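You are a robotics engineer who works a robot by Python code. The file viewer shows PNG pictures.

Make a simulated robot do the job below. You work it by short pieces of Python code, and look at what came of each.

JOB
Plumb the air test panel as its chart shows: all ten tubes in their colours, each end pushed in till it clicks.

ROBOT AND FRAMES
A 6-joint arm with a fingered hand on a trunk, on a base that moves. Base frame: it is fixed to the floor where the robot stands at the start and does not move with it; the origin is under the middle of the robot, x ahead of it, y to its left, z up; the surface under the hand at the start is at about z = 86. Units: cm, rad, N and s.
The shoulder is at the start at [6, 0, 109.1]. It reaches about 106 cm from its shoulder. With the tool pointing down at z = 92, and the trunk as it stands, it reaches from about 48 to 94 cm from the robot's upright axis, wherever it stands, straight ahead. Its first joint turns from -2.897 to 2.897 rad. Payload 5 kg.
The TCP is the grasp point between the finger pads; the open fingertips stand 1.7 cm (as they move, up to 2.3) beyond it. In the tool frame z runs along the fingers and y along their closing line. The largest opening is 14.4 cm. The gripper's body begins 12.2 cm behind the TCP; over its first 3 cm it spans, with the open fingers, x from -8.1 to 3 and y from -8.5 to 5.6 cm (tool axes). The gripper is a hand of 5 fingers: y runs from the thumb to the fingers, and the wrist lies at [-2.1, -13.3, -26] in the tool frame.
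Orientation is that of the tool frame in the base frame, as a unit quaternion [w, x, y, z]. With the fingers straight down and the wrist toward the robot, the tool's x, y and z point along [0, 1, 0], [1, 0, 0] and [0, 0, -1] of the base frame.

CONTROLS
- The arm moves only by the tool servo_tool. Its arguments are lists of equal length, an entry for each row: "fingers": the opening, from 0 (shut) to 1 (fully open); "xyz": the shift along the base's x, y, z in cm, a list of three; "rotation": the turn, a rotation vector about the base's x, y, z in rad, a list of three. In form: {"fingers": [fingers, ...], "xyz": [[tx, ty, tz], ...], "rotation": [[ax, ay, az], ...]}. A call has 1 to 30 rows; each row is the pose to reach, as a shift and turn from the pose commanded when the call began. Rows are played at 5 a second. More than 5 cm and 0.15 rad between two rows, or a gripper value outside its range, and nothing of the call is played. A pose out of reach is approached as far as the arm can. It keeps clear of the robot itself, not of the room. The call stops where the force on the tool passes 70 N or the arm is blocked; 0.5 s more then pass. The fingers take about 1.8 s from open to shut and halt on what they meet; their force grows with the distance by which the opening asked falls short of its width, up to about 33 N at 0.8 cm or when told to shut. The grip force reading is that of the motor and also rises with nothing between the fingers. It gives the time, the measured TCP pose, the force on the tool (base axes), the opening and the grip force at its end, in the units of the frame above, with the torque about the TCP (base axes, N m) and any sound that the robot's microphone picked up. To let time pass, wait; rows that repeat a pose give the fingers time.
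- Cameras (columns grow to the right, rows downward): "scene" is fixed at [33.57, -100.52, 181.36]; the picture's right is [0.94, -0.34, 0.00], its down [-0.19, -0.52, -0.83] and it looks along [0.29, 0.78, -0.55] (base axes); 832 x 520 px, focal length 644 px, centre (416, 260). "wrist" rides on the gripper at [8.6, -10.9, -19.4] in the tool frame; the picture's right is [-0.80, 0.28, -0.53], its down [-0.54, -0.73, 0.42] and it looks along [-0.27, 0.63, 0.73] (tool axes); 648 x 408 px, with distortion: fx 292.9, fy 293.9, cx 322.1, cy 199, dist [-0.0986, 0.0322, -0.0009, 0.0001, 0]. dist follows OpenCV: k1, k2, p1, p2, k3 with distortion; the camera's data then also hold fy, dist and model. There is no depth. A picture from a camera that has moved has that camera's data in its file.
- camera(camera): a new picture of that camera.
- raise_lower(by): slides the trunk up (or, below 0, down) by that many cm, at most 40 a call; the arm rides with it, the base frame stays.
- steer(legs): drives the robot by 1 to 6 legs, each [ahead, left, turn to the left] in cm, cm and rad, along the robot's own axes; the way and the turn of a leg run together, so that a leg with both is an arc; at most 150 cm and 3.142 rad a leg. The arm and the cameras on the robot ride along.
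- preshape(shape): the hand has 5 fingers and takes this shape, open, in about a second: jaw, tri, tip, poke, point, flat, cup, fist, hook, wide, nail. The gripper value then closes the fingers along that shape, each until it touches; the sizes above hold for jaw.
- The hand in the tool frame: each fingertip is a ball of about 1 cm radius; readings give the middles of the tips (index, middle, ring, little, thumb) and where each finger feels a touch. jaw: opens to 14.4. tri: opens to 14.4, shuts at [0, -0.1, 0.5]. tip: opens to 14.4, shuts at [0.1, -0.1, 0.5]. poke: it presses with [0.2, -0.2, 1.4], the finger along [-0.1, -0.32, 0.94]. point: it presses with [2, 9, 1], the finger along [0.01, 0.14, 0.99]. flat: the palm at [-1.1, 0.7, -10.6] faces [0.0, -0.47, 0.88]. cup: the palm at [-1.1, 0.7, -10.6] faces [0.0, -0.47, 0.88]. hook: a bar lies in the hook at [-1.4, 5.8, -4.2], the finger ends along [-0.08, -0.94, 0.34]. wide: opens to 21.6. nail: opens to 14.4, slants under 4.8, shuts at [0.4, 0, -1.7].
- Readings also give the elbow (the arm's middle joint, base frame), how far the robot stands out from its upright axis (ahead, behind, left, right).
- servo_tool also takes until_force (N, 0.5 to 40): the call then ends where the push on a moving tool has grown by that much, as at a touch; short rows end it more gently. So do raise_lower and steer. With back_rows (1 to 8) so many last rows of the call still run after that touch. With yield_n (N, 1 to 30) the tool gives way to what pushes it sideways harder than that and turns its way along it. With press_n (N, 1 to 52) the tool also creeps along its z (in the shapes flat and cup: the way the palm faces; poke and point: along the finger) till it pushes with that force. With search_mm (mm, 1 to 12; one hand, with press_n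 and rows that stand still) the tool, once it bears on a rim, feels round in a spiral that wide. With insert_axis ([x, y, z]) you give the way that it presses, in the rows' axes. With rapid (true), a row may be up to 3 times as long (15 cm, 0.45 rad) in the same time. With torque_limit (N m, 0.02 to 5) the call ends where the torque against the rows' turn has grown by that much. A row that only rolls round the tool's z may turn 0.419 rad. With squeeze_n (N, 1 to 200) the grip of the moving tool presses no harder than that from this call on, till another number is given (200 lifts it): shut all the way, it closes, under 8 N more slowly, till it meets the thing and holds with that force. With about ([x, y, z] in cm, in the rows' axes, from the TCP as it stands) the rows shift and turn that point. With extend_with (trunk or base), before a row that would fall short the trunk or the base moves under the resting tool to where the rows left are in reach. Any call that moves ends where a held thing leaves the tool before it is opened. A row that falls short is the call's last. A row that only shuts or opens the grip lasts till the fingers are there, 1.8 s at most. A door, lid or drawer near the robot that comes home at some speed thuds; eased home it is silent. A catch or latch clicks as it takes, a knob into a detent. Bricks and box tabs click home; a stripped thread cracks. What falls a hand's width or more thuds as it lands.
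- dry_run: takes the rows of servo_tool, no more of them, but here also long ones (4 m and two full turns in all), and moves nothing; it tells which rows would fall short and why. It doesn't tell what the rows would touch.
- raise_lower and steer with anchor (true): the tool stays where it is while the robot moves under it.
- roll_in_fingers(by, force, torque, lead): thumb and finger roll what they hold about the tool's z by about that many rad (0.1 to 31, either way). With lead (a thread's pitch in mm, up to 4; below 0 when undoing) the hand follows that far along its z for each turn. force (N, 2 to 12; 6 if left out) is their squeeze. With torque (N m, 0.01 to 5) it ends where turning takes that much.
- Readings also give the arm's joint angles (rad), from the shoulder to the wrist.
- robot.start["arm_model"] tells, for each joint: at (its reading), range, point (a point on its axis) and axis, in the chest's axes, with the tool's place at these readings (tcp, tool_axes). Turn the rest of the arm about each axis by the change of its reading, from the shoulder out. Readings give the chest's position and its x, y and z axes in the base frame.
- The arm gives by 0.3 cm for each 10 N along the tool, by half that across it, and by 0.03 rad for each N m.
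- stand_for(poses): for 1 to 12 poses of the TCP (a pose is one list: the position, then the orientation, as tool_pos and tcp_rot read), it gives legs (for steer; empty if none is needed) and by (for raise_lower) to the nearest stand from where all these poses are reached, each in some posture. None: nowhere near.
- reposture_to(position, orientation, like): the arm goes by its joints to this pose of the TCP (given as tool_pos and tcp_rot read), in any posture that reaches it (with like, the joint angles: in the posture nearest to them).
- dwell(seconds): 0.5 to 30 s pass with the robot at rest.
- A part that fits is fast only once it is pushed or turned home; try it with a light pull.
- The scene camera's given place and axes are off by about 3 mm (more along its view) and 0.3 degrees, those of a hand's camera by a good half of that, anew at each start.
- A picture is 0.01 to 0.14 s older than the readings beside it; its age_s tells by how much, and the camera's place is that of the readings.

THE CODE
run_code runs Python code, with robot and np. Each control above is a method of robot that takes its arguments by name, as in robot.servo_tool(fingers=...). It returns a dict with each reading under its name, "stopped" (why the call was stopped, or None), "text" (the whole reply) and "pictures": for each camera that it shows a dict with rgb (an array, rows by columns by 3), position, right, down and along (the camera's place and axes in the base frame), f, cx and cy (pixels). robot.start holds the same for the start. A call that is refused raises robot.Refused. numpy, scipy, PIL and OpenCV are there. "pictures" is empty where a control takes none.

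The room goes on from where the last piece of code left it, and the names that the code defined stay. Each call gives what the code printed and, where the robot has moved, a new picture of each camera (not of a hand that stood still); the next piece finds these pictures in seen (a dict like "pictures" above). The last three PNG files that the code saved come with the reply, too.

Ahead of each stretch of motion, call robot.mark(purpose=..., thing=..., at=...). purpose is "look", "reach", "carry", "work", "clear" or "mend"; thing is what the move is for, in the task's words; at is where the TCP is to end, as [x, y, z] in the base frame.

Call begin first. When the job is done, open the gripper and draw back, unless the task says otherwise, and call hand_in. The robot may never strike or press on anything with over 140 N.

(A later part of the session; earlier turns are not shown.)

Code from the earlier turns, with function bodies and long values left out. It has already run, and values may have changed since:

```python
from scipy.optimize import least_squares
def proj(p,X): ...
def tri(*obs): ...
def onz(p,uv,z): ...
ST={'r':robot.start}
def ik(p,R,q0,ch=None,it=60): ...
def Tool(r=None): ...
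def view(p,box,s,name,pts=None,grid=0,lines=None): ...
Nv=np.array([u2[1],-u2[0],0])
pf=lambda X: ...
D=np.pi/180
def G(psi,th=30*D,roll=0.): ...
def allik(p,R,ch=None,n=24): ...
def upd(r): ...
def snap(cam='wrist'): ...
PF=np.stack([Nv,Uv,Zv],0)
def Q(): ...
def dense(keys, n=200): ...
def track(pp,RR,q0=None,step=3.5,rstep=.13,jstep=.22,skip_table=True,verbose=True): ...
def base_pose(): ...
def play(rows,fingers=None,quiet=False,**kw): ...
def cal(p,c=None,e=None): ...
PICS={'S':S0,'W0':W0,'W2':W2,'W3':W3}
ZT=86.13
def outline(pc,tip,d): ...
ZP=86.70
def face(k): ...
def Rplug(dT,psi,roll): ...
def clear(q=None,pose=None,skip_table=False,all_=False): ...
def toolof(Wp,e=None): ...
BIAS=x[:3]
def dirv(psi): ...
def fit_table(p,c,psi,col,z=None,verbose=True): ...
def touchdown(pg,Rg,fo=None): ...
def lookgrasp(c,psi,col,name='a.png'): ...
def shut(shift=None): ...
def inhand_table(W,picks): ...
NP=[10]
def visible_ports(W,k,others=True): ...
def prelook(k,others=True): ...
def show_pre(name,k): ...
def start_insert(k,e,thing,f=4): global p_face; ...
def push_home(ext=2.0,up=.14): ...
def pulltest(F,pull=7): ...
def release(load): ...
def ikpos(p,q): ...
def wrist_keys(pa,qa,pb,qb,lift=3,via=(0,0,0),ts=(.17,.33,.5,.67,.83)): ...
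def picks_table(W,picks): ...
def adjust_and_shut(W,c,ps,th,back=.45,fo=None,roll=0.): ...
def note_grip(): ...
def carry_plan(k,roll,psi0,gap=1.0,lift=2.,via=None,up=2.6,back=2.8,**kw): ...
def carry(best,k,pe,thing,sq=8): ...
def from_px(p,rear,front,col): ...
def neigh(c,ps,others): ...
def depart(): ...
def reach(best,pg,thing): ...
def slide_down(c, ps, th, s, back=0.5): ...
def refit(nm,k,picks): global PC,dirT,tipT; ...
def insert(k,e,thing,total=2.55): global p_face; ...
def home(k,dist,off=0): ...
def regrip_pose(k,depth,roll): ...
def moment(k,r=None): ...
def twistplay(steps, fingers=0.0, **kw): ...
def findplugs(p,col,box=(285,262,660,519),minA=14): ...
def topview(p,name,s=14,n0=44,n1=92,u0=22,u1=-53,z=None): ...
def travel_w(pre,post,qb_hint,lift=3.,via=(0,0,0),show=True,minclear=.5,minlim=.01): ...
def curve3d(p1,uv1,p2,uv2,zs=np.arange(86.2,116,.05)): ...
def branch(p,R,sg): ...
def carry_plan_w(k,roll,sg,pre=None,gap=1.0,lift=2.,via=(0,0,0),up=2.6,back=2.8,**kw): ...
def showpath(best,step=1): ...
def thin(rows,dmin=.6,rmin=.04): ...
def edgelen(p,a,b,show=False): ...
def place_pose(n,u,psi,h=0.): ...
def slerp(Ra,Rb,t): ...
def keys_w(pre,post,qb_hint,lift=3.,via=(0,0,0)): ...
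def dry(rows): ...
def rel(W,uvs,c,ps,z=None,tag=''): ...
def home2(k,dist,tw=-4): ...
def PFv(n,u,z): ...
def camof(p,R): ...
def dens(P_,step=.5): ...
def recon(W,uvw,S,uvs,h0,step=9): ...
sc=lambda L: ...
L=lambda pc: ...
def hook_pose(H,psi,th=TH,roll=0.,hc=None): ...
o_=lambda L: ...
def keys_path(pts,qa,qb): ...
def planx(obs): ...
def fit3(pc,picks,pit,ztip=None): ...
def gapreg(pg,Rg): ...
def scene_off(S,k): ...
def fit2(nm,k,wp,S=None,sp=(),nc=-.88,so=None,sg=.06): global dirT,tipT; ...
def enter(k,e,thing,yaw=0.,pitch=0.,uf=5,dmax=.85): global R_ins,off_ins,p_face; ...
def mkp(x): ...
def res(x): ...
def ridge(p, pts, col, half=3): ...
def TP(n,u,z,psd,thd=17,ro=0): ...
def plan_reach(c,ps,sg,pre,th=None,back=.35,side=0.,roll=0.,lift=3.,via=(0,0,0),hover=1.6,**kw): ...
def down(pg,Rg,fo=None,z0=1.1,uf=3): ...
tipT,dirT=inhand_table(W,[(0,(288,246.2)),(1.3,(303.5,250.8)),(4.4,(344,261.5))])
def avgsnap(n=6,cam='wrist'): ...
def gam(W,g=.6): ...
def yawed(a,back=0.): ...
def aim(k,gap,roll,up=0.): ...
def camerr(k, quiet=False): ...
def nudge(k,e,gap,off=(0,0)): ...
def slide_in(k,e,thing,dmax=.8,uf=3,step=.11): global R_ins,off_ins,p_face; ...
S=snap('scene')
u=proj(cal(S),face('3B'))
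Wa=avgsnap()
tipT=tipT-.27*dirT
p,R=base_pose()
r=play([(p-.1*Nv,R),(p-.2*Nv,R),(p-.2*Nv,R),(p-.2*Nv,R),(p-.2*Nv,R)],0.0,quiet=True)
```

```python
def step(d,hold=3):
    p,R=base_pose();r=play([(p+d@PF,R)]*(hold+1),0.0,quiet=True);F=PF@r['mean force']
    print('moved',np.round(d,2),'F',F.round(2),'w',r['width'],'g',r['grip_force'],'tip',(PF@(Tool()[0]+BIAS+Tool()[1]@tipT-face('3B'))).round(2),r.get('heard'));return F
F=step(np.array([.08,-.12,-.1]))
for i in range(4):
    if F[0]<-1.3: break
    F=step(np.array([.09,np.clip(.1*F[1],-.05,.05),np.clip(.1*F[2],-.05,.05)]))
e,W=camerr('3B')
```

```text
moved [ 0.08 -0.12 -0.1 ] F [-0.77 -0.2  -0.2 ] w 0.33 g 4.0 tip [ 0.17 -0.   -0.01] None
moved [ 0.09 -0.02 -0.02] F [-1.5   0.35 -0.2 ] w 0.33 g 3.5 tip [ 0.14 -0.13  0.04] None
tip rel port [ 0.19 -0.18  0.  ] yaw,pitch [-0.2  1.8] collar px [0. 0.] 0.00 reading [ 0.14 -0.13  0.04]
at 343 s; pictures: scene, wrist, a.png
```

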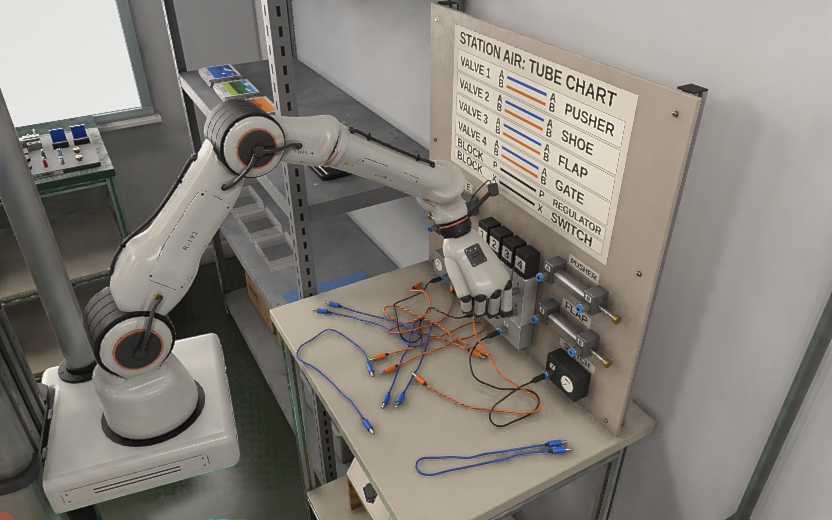

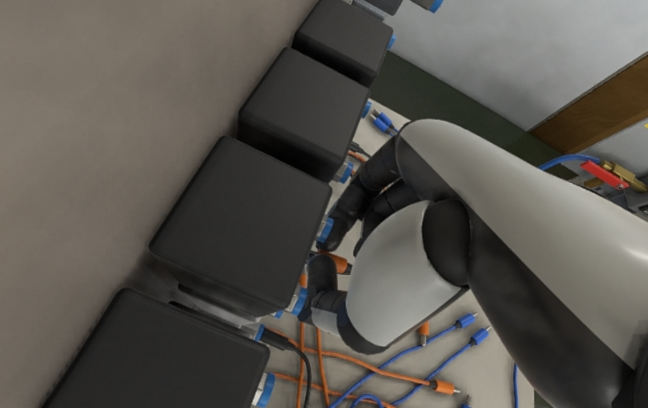

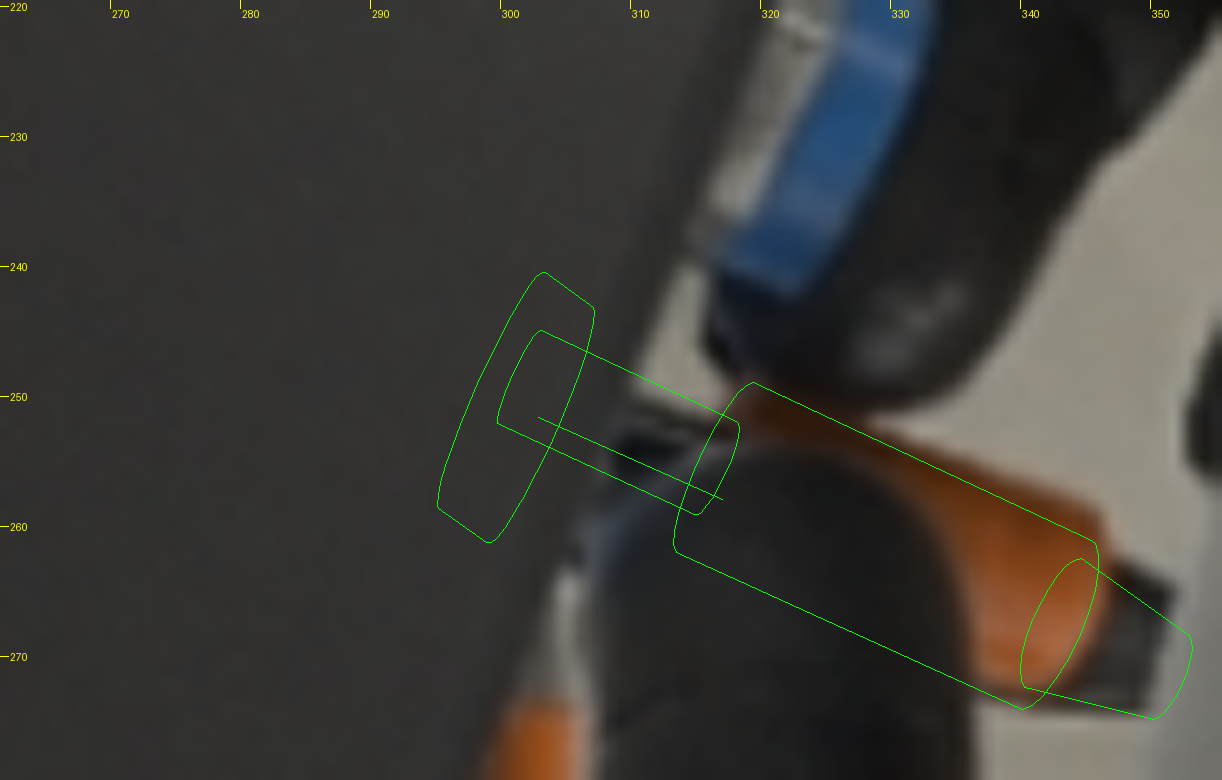

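```python
S=snap('scene');topview(S,'c.png')
for psd,n,u in ((-80,66,-53.2),(-60,68,-53.3),(190,44.8,-33)):
    for th in (15,25):
        pg,Rg=TP(n,u,ZP-.6,psd,th,5)
        print(psd,th,[(q.round(2),clear(q,skip_table=True)) for q in allik(pg,Rg)])
```

```text
-80 15 [(array([ 0.31,  1.04,  0.  ,  1.13, -0.97,  1.7 ,  2.41]), (1.4, 'table:thb2'))]
-80 25 [(array([ 0.26,  1.03,  0.  ,  1.21, -1.06,  1.63,  2.64]), (0.7, 'table:lit'))]
-60 15 [(array([ 0.28,  0.96,  0.  ,  1.29, -1.01,  1.45,  2.32]), (1.2, 'table:thb2'))]
-60 25 [(array([ 0.24,  0.92,  0.  ,  1.41,  2.78, -1.34,  0.22]), (0.7, 'table:lit')), (array([ 0.24,  0.92,  0.  ,  1.41, -1.12,  1.34,  2.61]), (0.7, 'table:lit'))]
190 15 [(array([ 0.53,  0.6 ,  0.  ,  1.96, -2.46, -1.35,  1.14]), (1.5, 'table:thb2')), (array([ 0.53,  0.6 ,  0.  ,  1.96, -0.07,  1.35, -2.76]), (1.5, 'table:thb2'))]
190 25 [(array([ 0.48,  0.7 ,  0.  ,  1.84, -2.47, -1.49,  1.37]), (0.7, 'table:lit')), (array([ 0.48,  0.7 ,  0.  ,  1.84, -0.2 ,  1.49, -2.64]), (0.7, 'table:lit'))]
at 343 s; pictures: c.png
```

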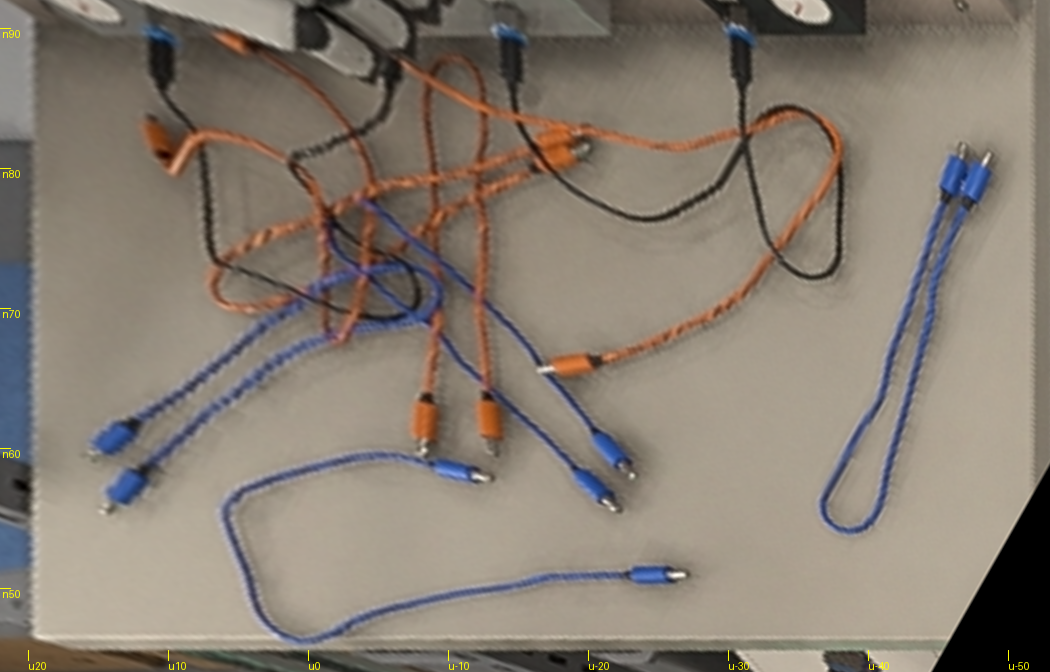

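```python
p,R=base_pose()
keys=[(p,R),(p-1.2*Nv,R),(p-4*Nv+[0,0,-.5],R),TP(74,-26,96,-8,14,8),TP(70,-39,93,-40,14,5),TP(68,-49,90,-62,14,4),TP(67.5,-51.5,88.8,-66,14,4)]
rows,info=track(*dense(keys),step=3.)
robot.mark(purpose='mend',thing='orange tube end, to the table edge for a new grip',at=keys[-1][0].tolist())
r=play(rows,0.0)
W=snap();W['tool']=toolof(W);view(W,(265,215,375,295),11,'a.png',None,10)
S=snap('scene');u=proj(cal(S),Tool()[0]);view(S,(u[0]-45,u[1]-35,u[0]+45,u[1]+40),12,'b.png',None,10)
```

```text
{'ok': True, 'n': 16, 'lim': 0.7, 'minj6': 1.03, 'clear': (0.6, '4A:kn1'), 'qend': array([ 0.26,  0.94,  0.  ,  1.25, -1.01,  1.6 ,  2.3 ])}
t=346.2 pos=[74.83, -40.01, 87.63] F=[0.2, 0.6, -0.9] T=[-0.02, -0.01, 0.02] w=0.33 g=3.5 q=[0.265, 0.939, 0.0, 1.248, -1.012, 1.613, 2.299] stop=None | touch: [[0.01, 0.52, -0.8], -, -, -, [0.19, -0.51, -0.99]] | joints allow a turn about the tool's z of: [1.396, -2.094]
at 347 s; pictures: scene, wrist, a.png, b.png
```

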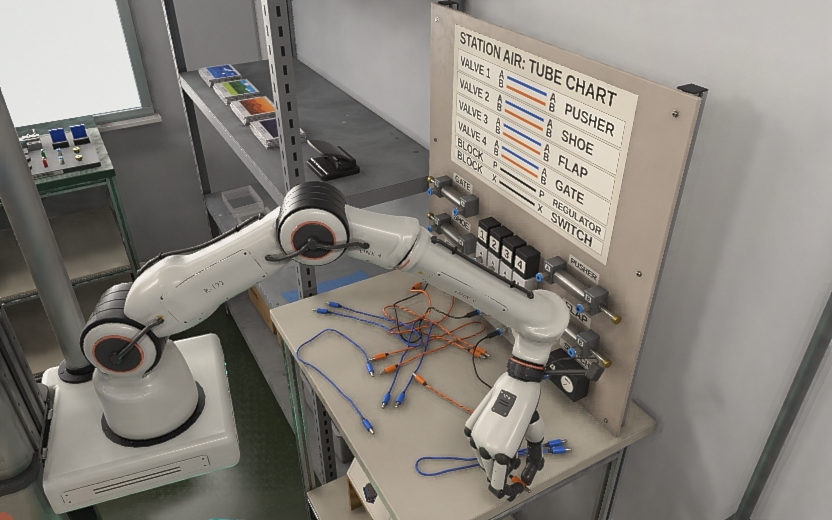

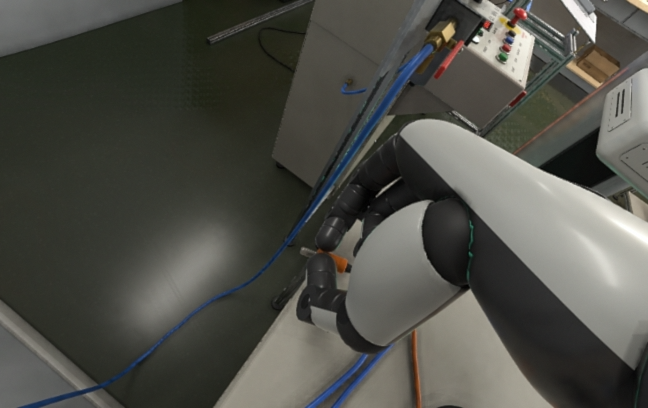

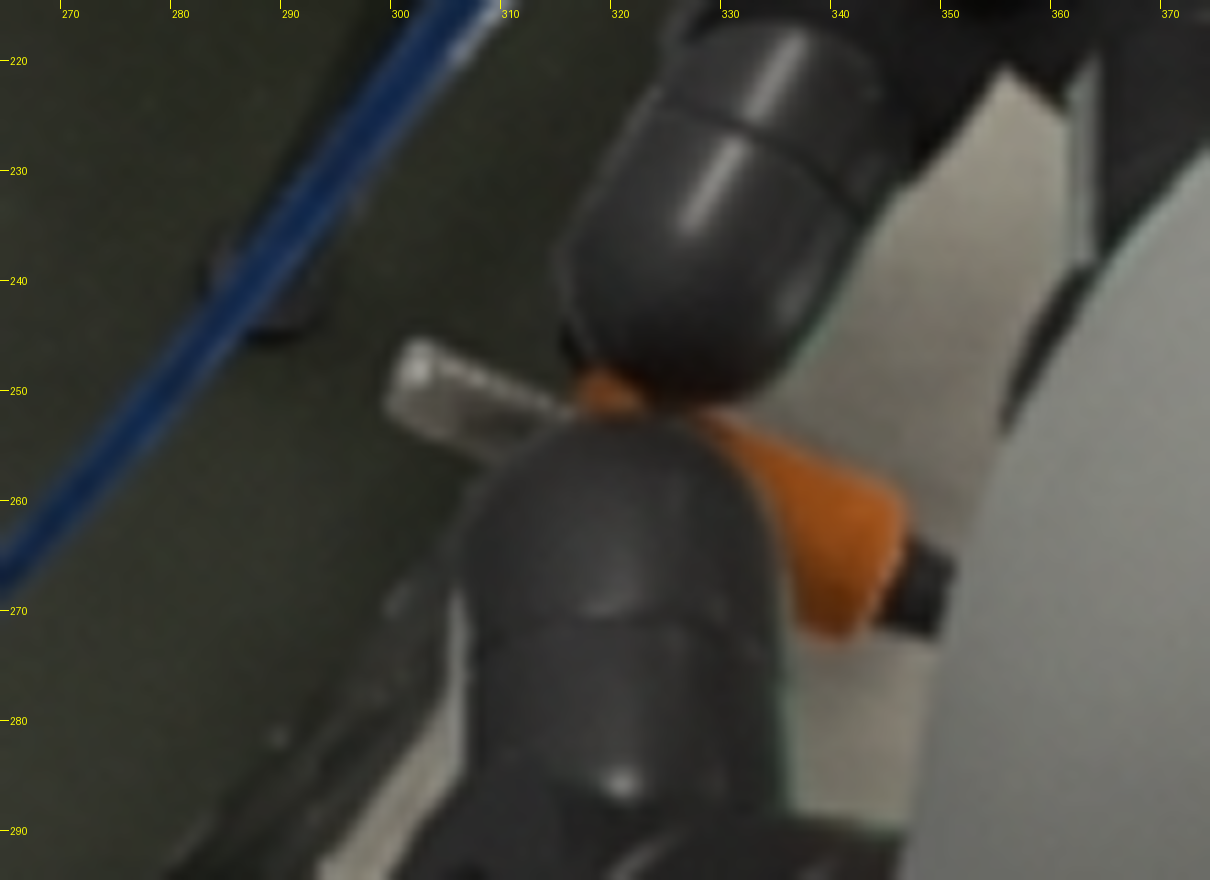

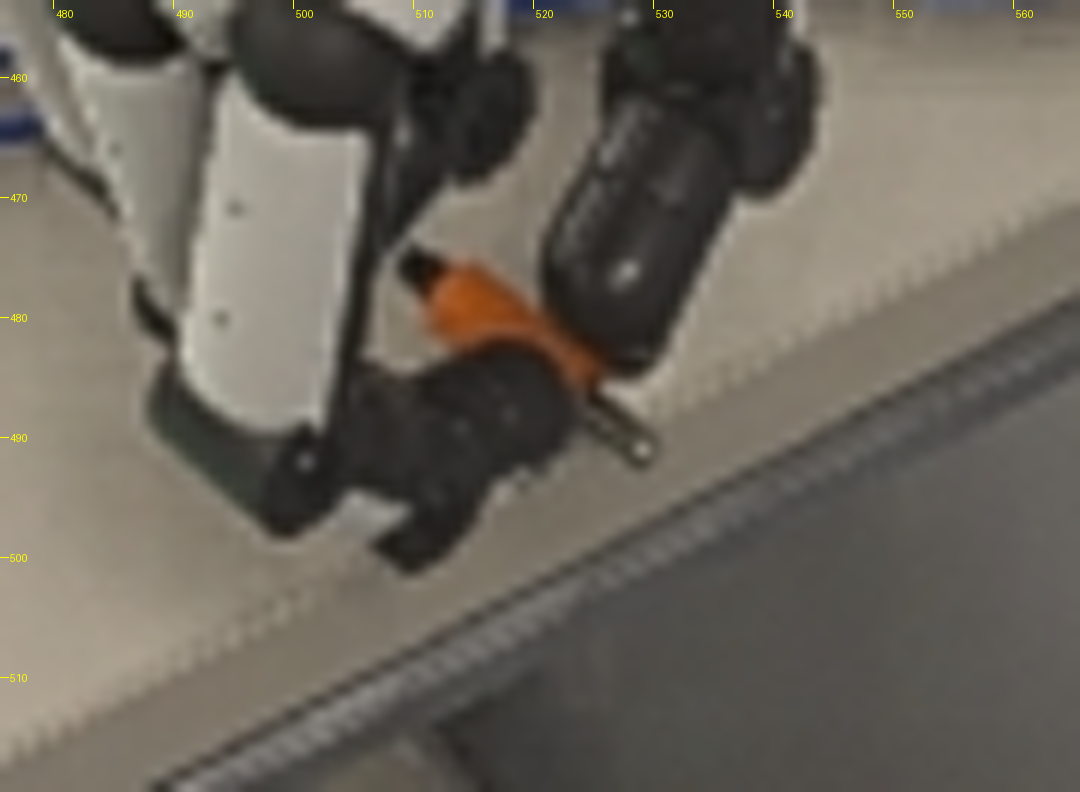

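```python
Sc=cal(S);Wc=cal(W)
print([pf(onz(Sc,uv,ZT)).round(2) for uv in [(480,513.5),(500,503.5),(540,483.5),(565,471)]])
print([pf(onz(Wc,uv,ZT)).round(2) for uv in [(216,407),(255,352),(293.5,294),(306,277.5)]])
NP[0]+=1;nm='W%d'%NP[0];PICS[nm]=W;P0,R0=W['tool']
for a,b in (((301,248.7),(529.5,491.8)),((343.5,265.7),(512.6,478))):
    X,e_=tri((Wc,a),(Sc,b));print(pf(X),e_,(X-P0)@R0)
view(W,(200,180,400,408),5,'a.png',None,10)
```

```text
[array([ 58.96, -51.47,  86.13]), array([ 63.03, -51.55,  86.13]), array([ 71.54, -51.72,  86.13]), array([ 77.12, -51.83,  86.13])]
[array([ 79.14, -51.67,  86.13]), array([ 75.14, -51.65,  86.13]), array([ 70.1 , -51.79,  86.13]), array([ 68.36, -51.72,  86.13])]
[ 67.62 -53.45  88.41] [0.02, 0.02] [ 1.82 -0.02 -0.27]
[ 66.69 -49.95  88.67] [0.06, 0.06] [-1.62  0.02 -1.4 ]
at 347 s; pictures: a.png
```

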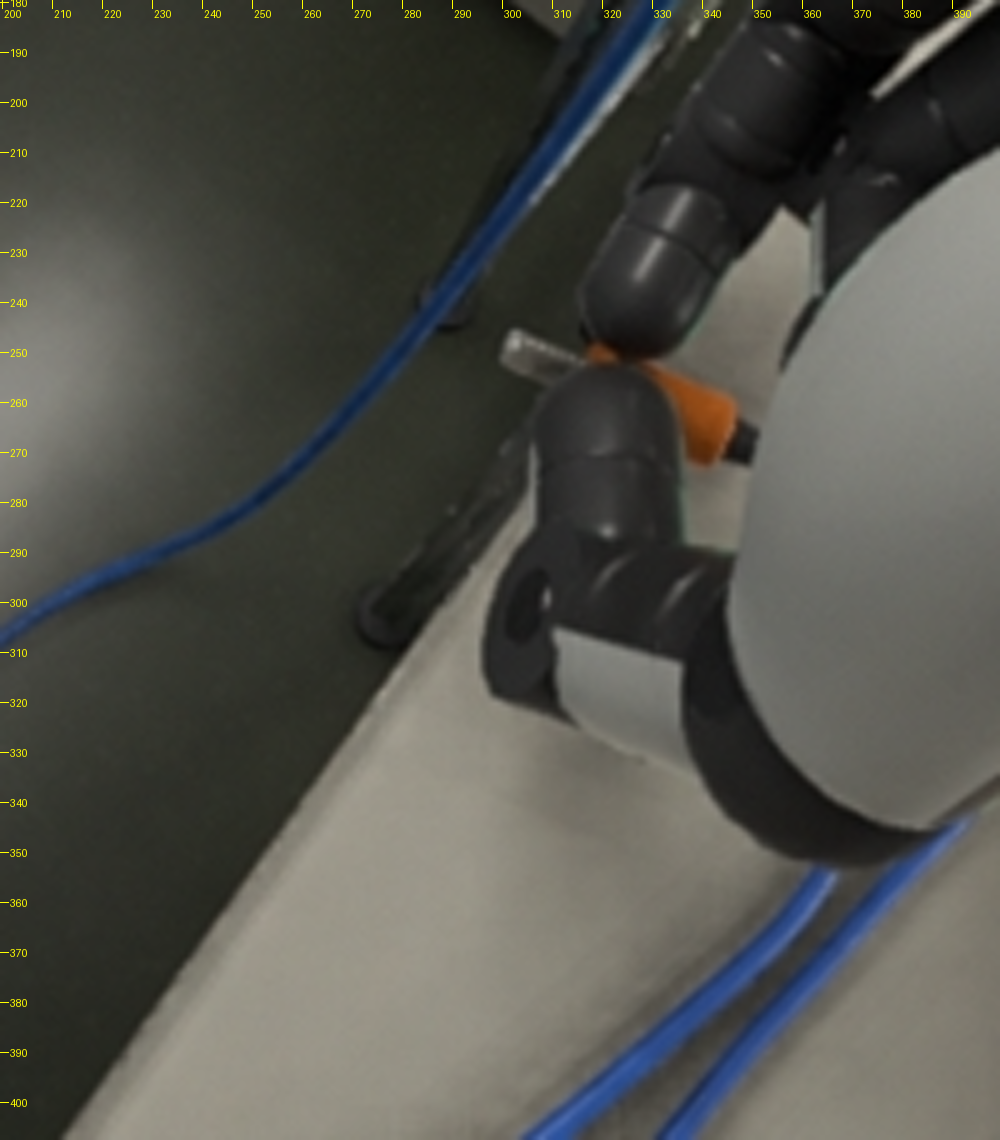

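```python
tipT=np.array([1.82,-.02,-.27]);dirT=tipT-np.array([-1.62,.02,-1.4]);dirT/=np.linalg.norm(dirT)
UE=-51.7
Rn=Rplug(dirT,-82*D,4*D);cn=PFv(67,UE-.65,ZP+.03);pn=cn+2.45*dirv(-82*D)-Rn@tipT-BIAS
p,R=base_pose()
rows=[(p+(pn-p)*a*[1,1,0]+[0,0,(pn-p)[2]*b],slerp(R,Rn,a)) for a,b in ((.35,.1),(.7,.3),(1,.6),(1,.85),(1,1),(1,1))]
r=play(rows,0.0);r=play([(pn,Rn)]*2,[.06,.1])
W=snap();W['tool']=toolof(W);view(W,(265,215,375,295),11,'a.png',None,10)
S=snap('scene');u=proj(cal(S),Tool()[0]);view(S,(u[0]-45,u[1]-40,u[0]+45,u[1]+35),12,'b.png',None,10)
```

```text
t=348.9 pos=[74.74, -41.62, 85.62] F=[0.0, 0.8, 0.3] T=[-0.01, 0.02, -0.01] w=0.38 g=3.5 q=[0.29, 1.087, 0.0, 1.035, -1.028, 1.806, 2.424] stop=None | touch: [[0.07, 0.46, -0.99], -, -, -, [0.12, -0.65, -0.9]] | joints allow a turn about the tool's z of: [0.873, -2.443]
t=350.5 pos=[74.74, -41.63, 85.62] F=[-0.6, -0.4, -0.1] T=[-0.05, 0.02, -0.02] w=1.43 g=0.1 q=[0.29, 1.087, 0.0, 1.035, -1.028, 1.808, 2.424] stop=None | mean force: [0.07, -0.01, -0.12] | joints allow a turn about the tool's z of: [0.873, -2.443]
at 351 s; pictures: scene, wrist, a.png, b.png
```

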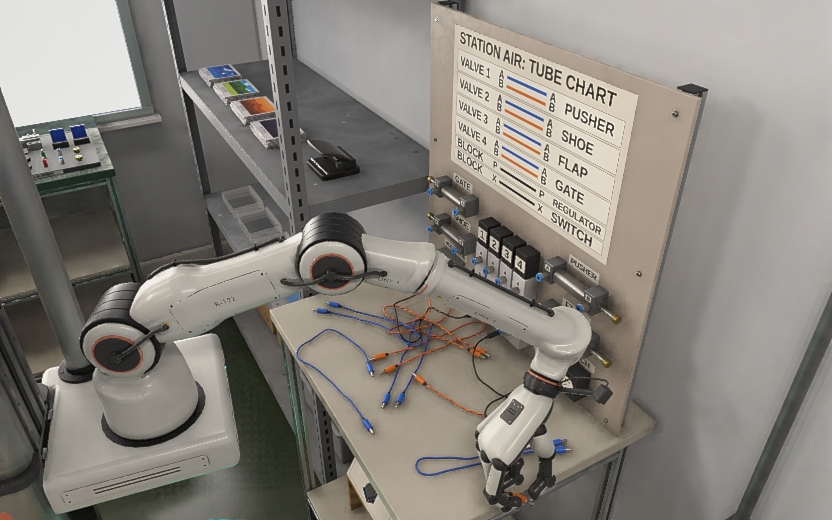

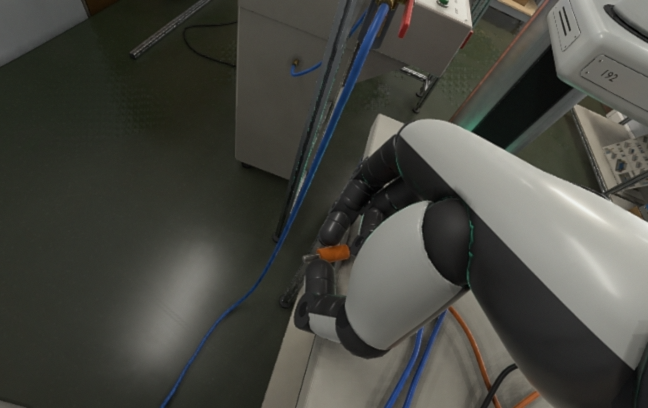

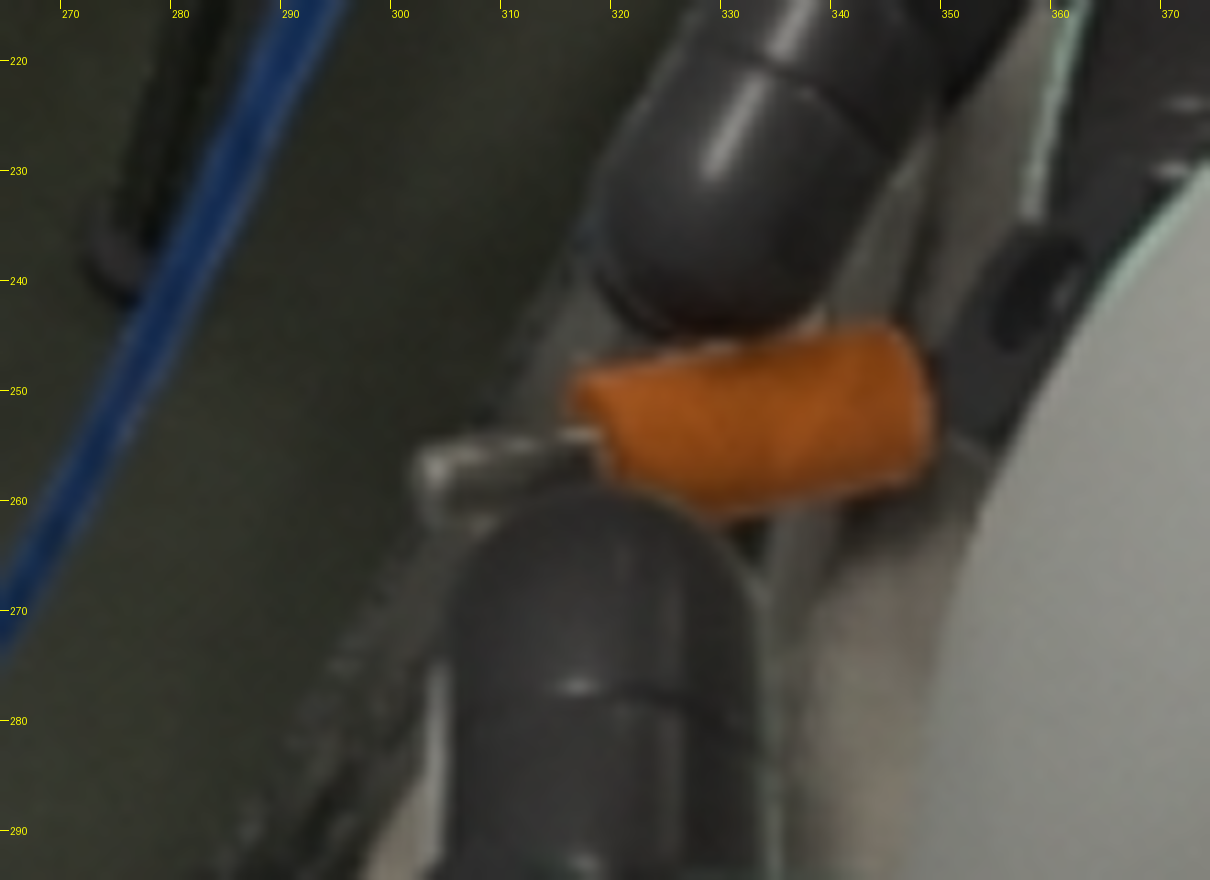

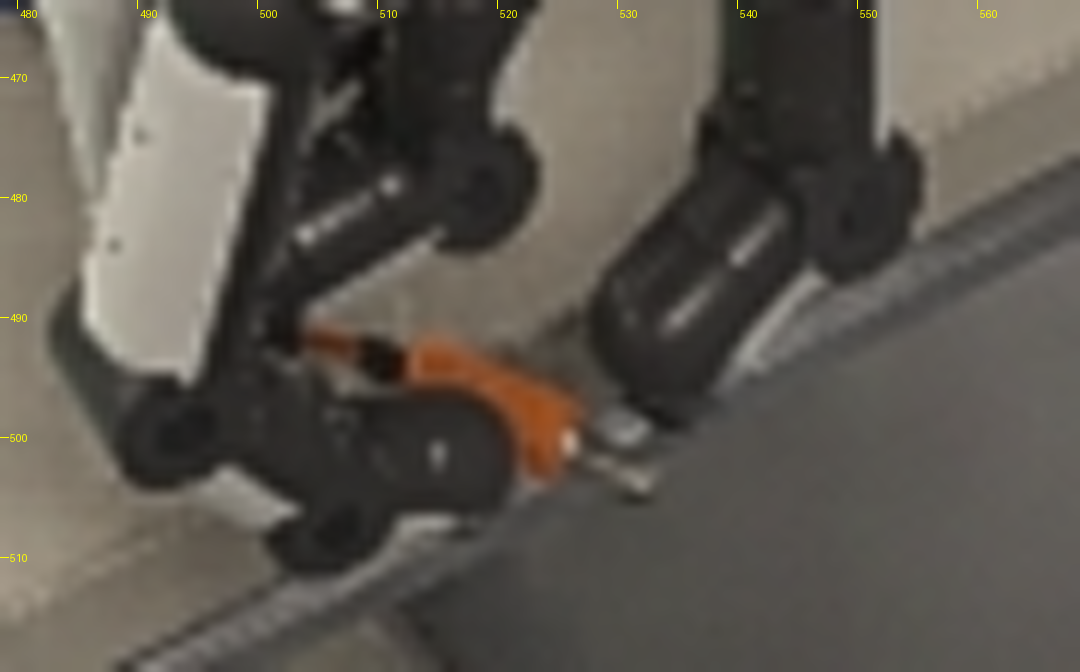

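```python
def fitworld(obs,x0):
    # obs: (calibrated picture, s, uv, sigma)
    mk=lambda x:(x[:3],np.array([np.cos(x[3])*np.cos(x[4]),np.sin(x[3])*np.cos(x[4]),-np.sin(x[4])]))
    s=least_squares(lambda x:np.concatenate([(proj(p,mk(x)[0]-s_*mk(x)[1])-uv)/sg for p,s_,uv,sg in obs]),x0)
    t,d=mk(s.x);print('tip',pf(t).round(2),'centre',pf(t-2.45*d).round(2),'psi,pitch down',(s.x[3:]/D).round(1),'res',s.fun.round(1));return t,d
Sc=cal(S);Wc=cal(W);P0,R0=W['tool']
t,d=fitworld([(Wc,0,(303,258),.5),(Wc,1.3,(318.3,255.3),.5),(Wc,3.6,(346.5,251),.5),(Sc,0,(532.5,502.7),.4),(Sc,1.3,(525.7,500),.4),(Sc,3.6,(513,494.8),.4),(Sc,4.4,(508.7,493),.4)],np.r_[P0,-1,0])
view(W,(265,215,375,295),11,'a.png',None,10,outline(Wc,t,d));view(S,(490,475,550,520),16,'b.png',None,10,outline(Sc,t,d))
r=ST['r'];print([pf(P0+R0@np.array(r['fingertips'][i])).round(2) for i in (0,4)],'cam-reading',P0-Tool()[0]-BIAS)
```

```text
tip [ 67.6  -54.62  86.77] centre [ 66.34 -52.52  86.71] psi,pitch down [-49.5  -1.5] res [ 0.6 -0.1  1.7  0.1 -1.7 -0.2  1.1  1.1 -0.   0.2  0.2 -0.3  0.1 -0.5]
[array([ 65.08, -53.15,  87.36]), array([ 68.79, -53.13,  87.75])] cam-reading [ 0.   -0.06  0.24]
at 351 s; pictures: a.png, b.png
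```

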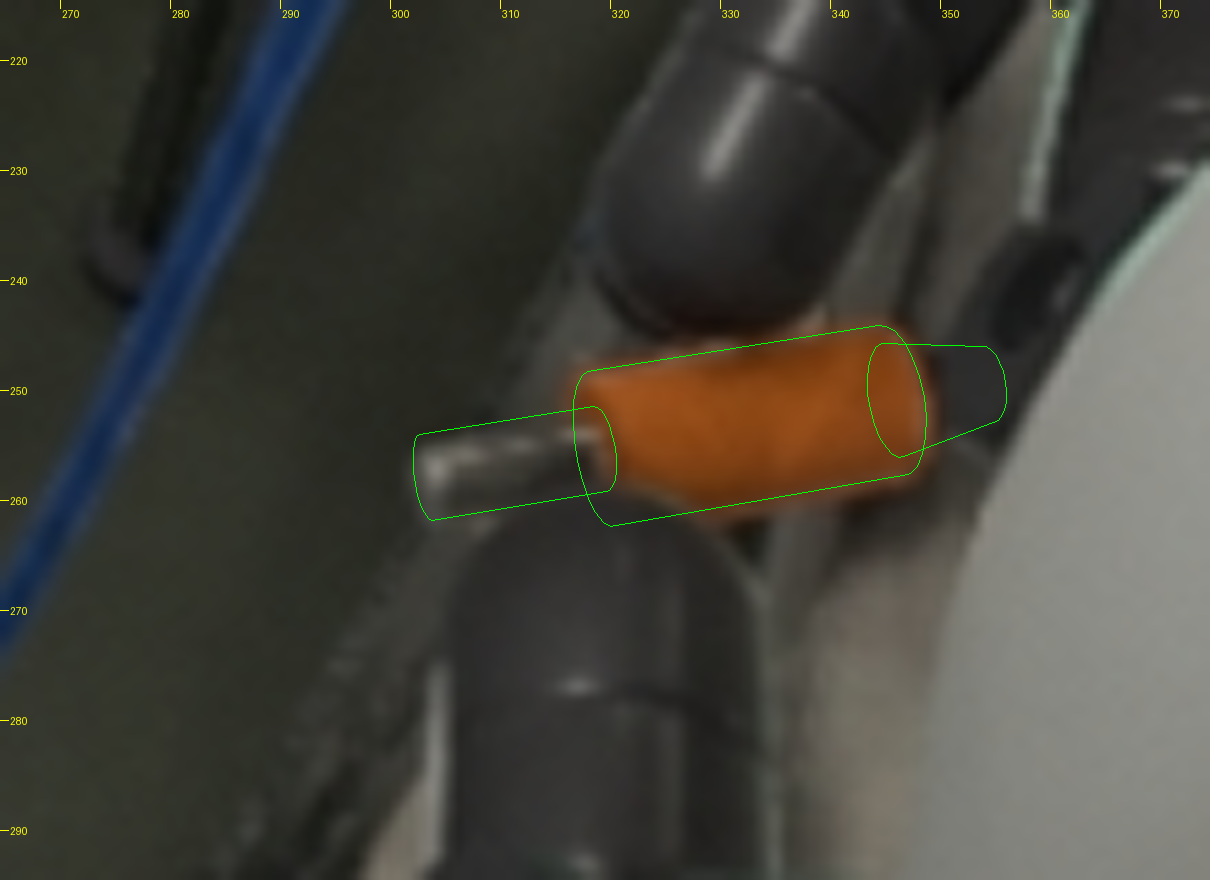

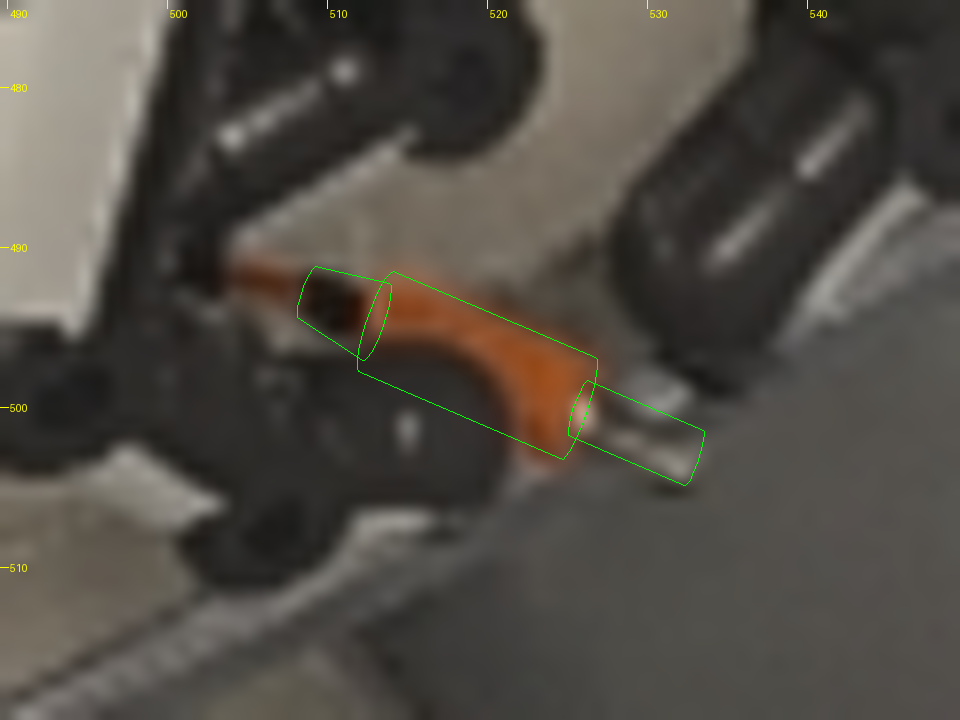

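```python
PCD=np.array([.38,-.15,-1.7])
cs=t-2.38*d;Rg=G(-66*D,18*D,10*D);pg=cs-Rg@PCD-(P0-Tool()[0])
print(clear(ik(pg,Rg,Q())[0],skip_table=True,all_=True),[pf(pg+P0-Tool()[0]+Rg@np.array(r['fingertips'][i])).round(2) for i in (0,4)])
p,R=base_pose();pg=pg+(p-Tool()[0])
robot.mark(purpose='mend',thing='orange tube end, new grip',at=pg.tolist())
def about(p,R,pg,Rg,a,b,pt=PCD):
    Rn=slerp(R,Rg,a);x0=p+R@pt;x1=pg+Rg@pt;return x0+(x1-x0)*[a,a,b]-Rn@pt,Rn
rows=[about(p,R,pg,Rg,a,b) for a,b in ((.3,0),(.65,.15),(1,.45),(1,.75),(1,1))]
r=play(rows,[.12,.13,.125,.125,.125],until_force=4)
W=snap();W['tool']=toolof(W);view(W,(265,215,375,295),11,'a.png',None,10,outline(cal(W),t,d))
S=snap('scene');view(S,(490,475,550,520),16,'b.png',None,10,outline(Sc,t,d));print((t-2.38*d-W['tool'][0])@W['tool'][1],r['fingertips'])
```

```text
[(1.0, 'table:lit'), (6.8, 'pushB:wrist'), (8.5, 'parts:wrist'), (8.8, 'flapB:wrist')] [array([ 64.51, -53.11,  86.22]), array([ 67.99, -52.04,  87.  ])]
t=351.9 pos=[74.18, -41.11, 84.99] F=[-0.8, 0.1, -0.3] T=[-0.03, -0.02, 0.02] w=1.87 g=0.0 q=[0.291, 0.887, 0.0, 1.408, -0.939, 1.339, 2.51] stop=None | joints allow a turn about the tool's z of: [1.222, -1.92]
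[ 0.26 -0.2  -1.75] [[0.46, 1.98, -1.61], [-1.17, -0.48, -6.74], [-3.42, -1.03, -7.78], [-5.08, -1.18, -8.8], [0.36, -2.13, -1.72]]
at 352 s; pictures: scene, wrist, a.png, b.png
```

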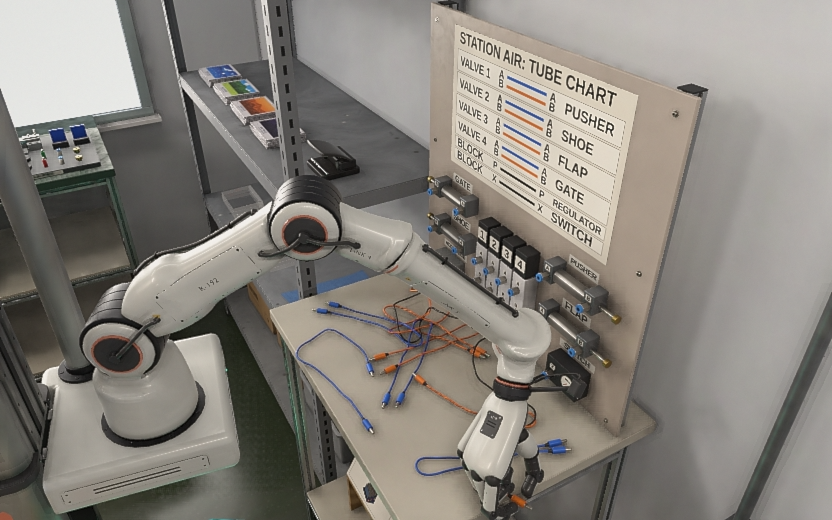

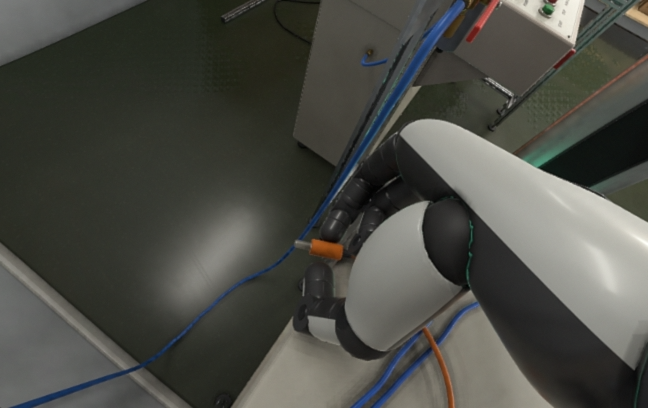

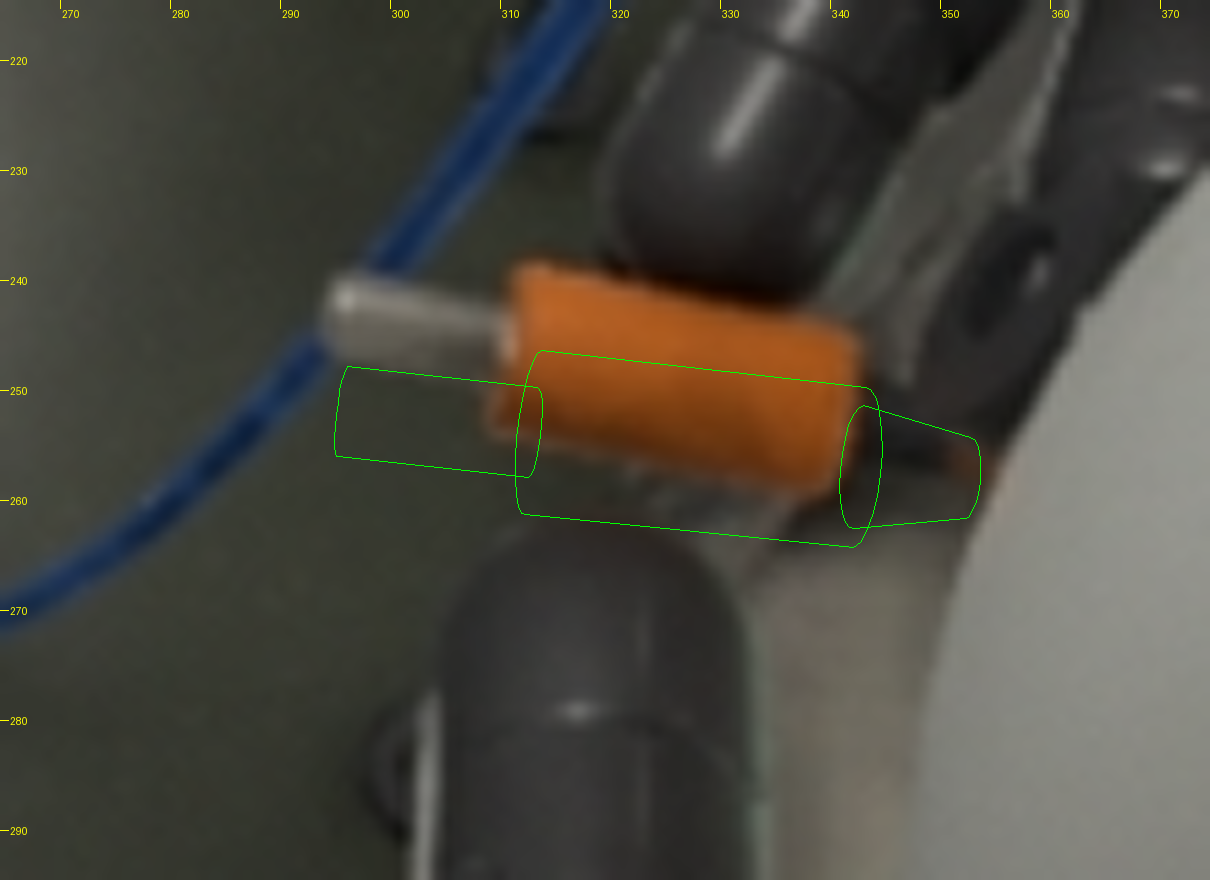

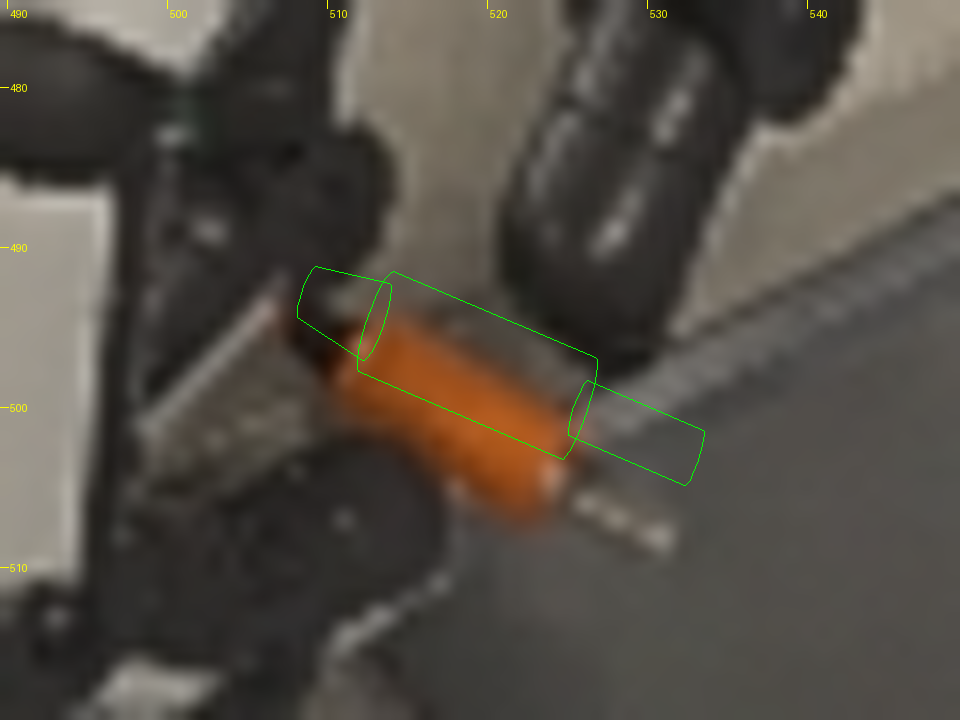

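```python
Sc=cal(S);Wc=cal(W);P0,R0=W['tool']
t,d=fitworld([(Wc,0,(294.3,243.5),.5),(Wc,1.3,(310.3,246.2),.5),(Wc,3.6,(341,252.3),.5),(Sc,0,(531,508.3),.4),(Sc,1.3,(524,504.3),.4),(Sc,3.6,(511.7,497),.4)],np.r_[t,-1,0])
x=(t-2.45*d-P0)@R0;print('centre in tool',x,'dir',d@R0)
dT=d@R0;nrm=np.cross(dT,[0,1,0]);nrm/=np.linalg.norm(nrm);print('h',(x-PCD)@nrm,'along',(x-PCD)@dT,nrm)
```

```text
tip [ 66.97 -55.09  86.31] centre [ 65.92 -52.88  86.45] psi,pitch down [-55.3   3.4] res [ 0.9 -0.2  2.4  0.8 -0.4 -0.6  1.   0.7  1.4  0.4  2.2  0.8]
centre in tool [ 0.38  0.34 -1.54] dir [ 0.9  -0.18  0.39]
h 0.14974281795585553 along -0.031460031430127745 [-0.39  0.    0.92]
at 352 s; pictures: none, as the robot has not moved
```

```python
p,R=base_pose();pn=p+.2*R[:,1]+R@(.1*nrm)-.08*d
r=play([(pn,R),(pn,R)],[.11,0.0],squeeze_n=8);print(r['fingertips'])
W=snap();W['tool']=toolof(W);view(W,(265,215,375,295),11,'a.png',None,10)
S=snap('scene');view(S,(490,475,550,520),16,'b.png',None,10)
```

```text
t=353.4 pos=[74.0, -40.98, 84.72] F=[0.6, -1.1, 0.4] T=[0.03, -0.01, 0.02] w=0.87 g=3.3 q=[0.293, 0.887, 0.0, 1.415, -0.939, 1.333, 2.513] stop=None | touch: [[0.27, 0.58, -1.68], -, -, -, [0.23, -0.85, -1.6]] | joints allow a turn about the tool's z of: [1.222, -1.92]
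[[0.48, 1.46, -1.59], [-1.21, -0.6, -7.51], [-3.48, -0.94, -8.51], [-5.09, -1.08, -9.35], [0.37, -1.6, -1.79]]
at 353 s; pictures: scene, wrist, a.png, b.png
```

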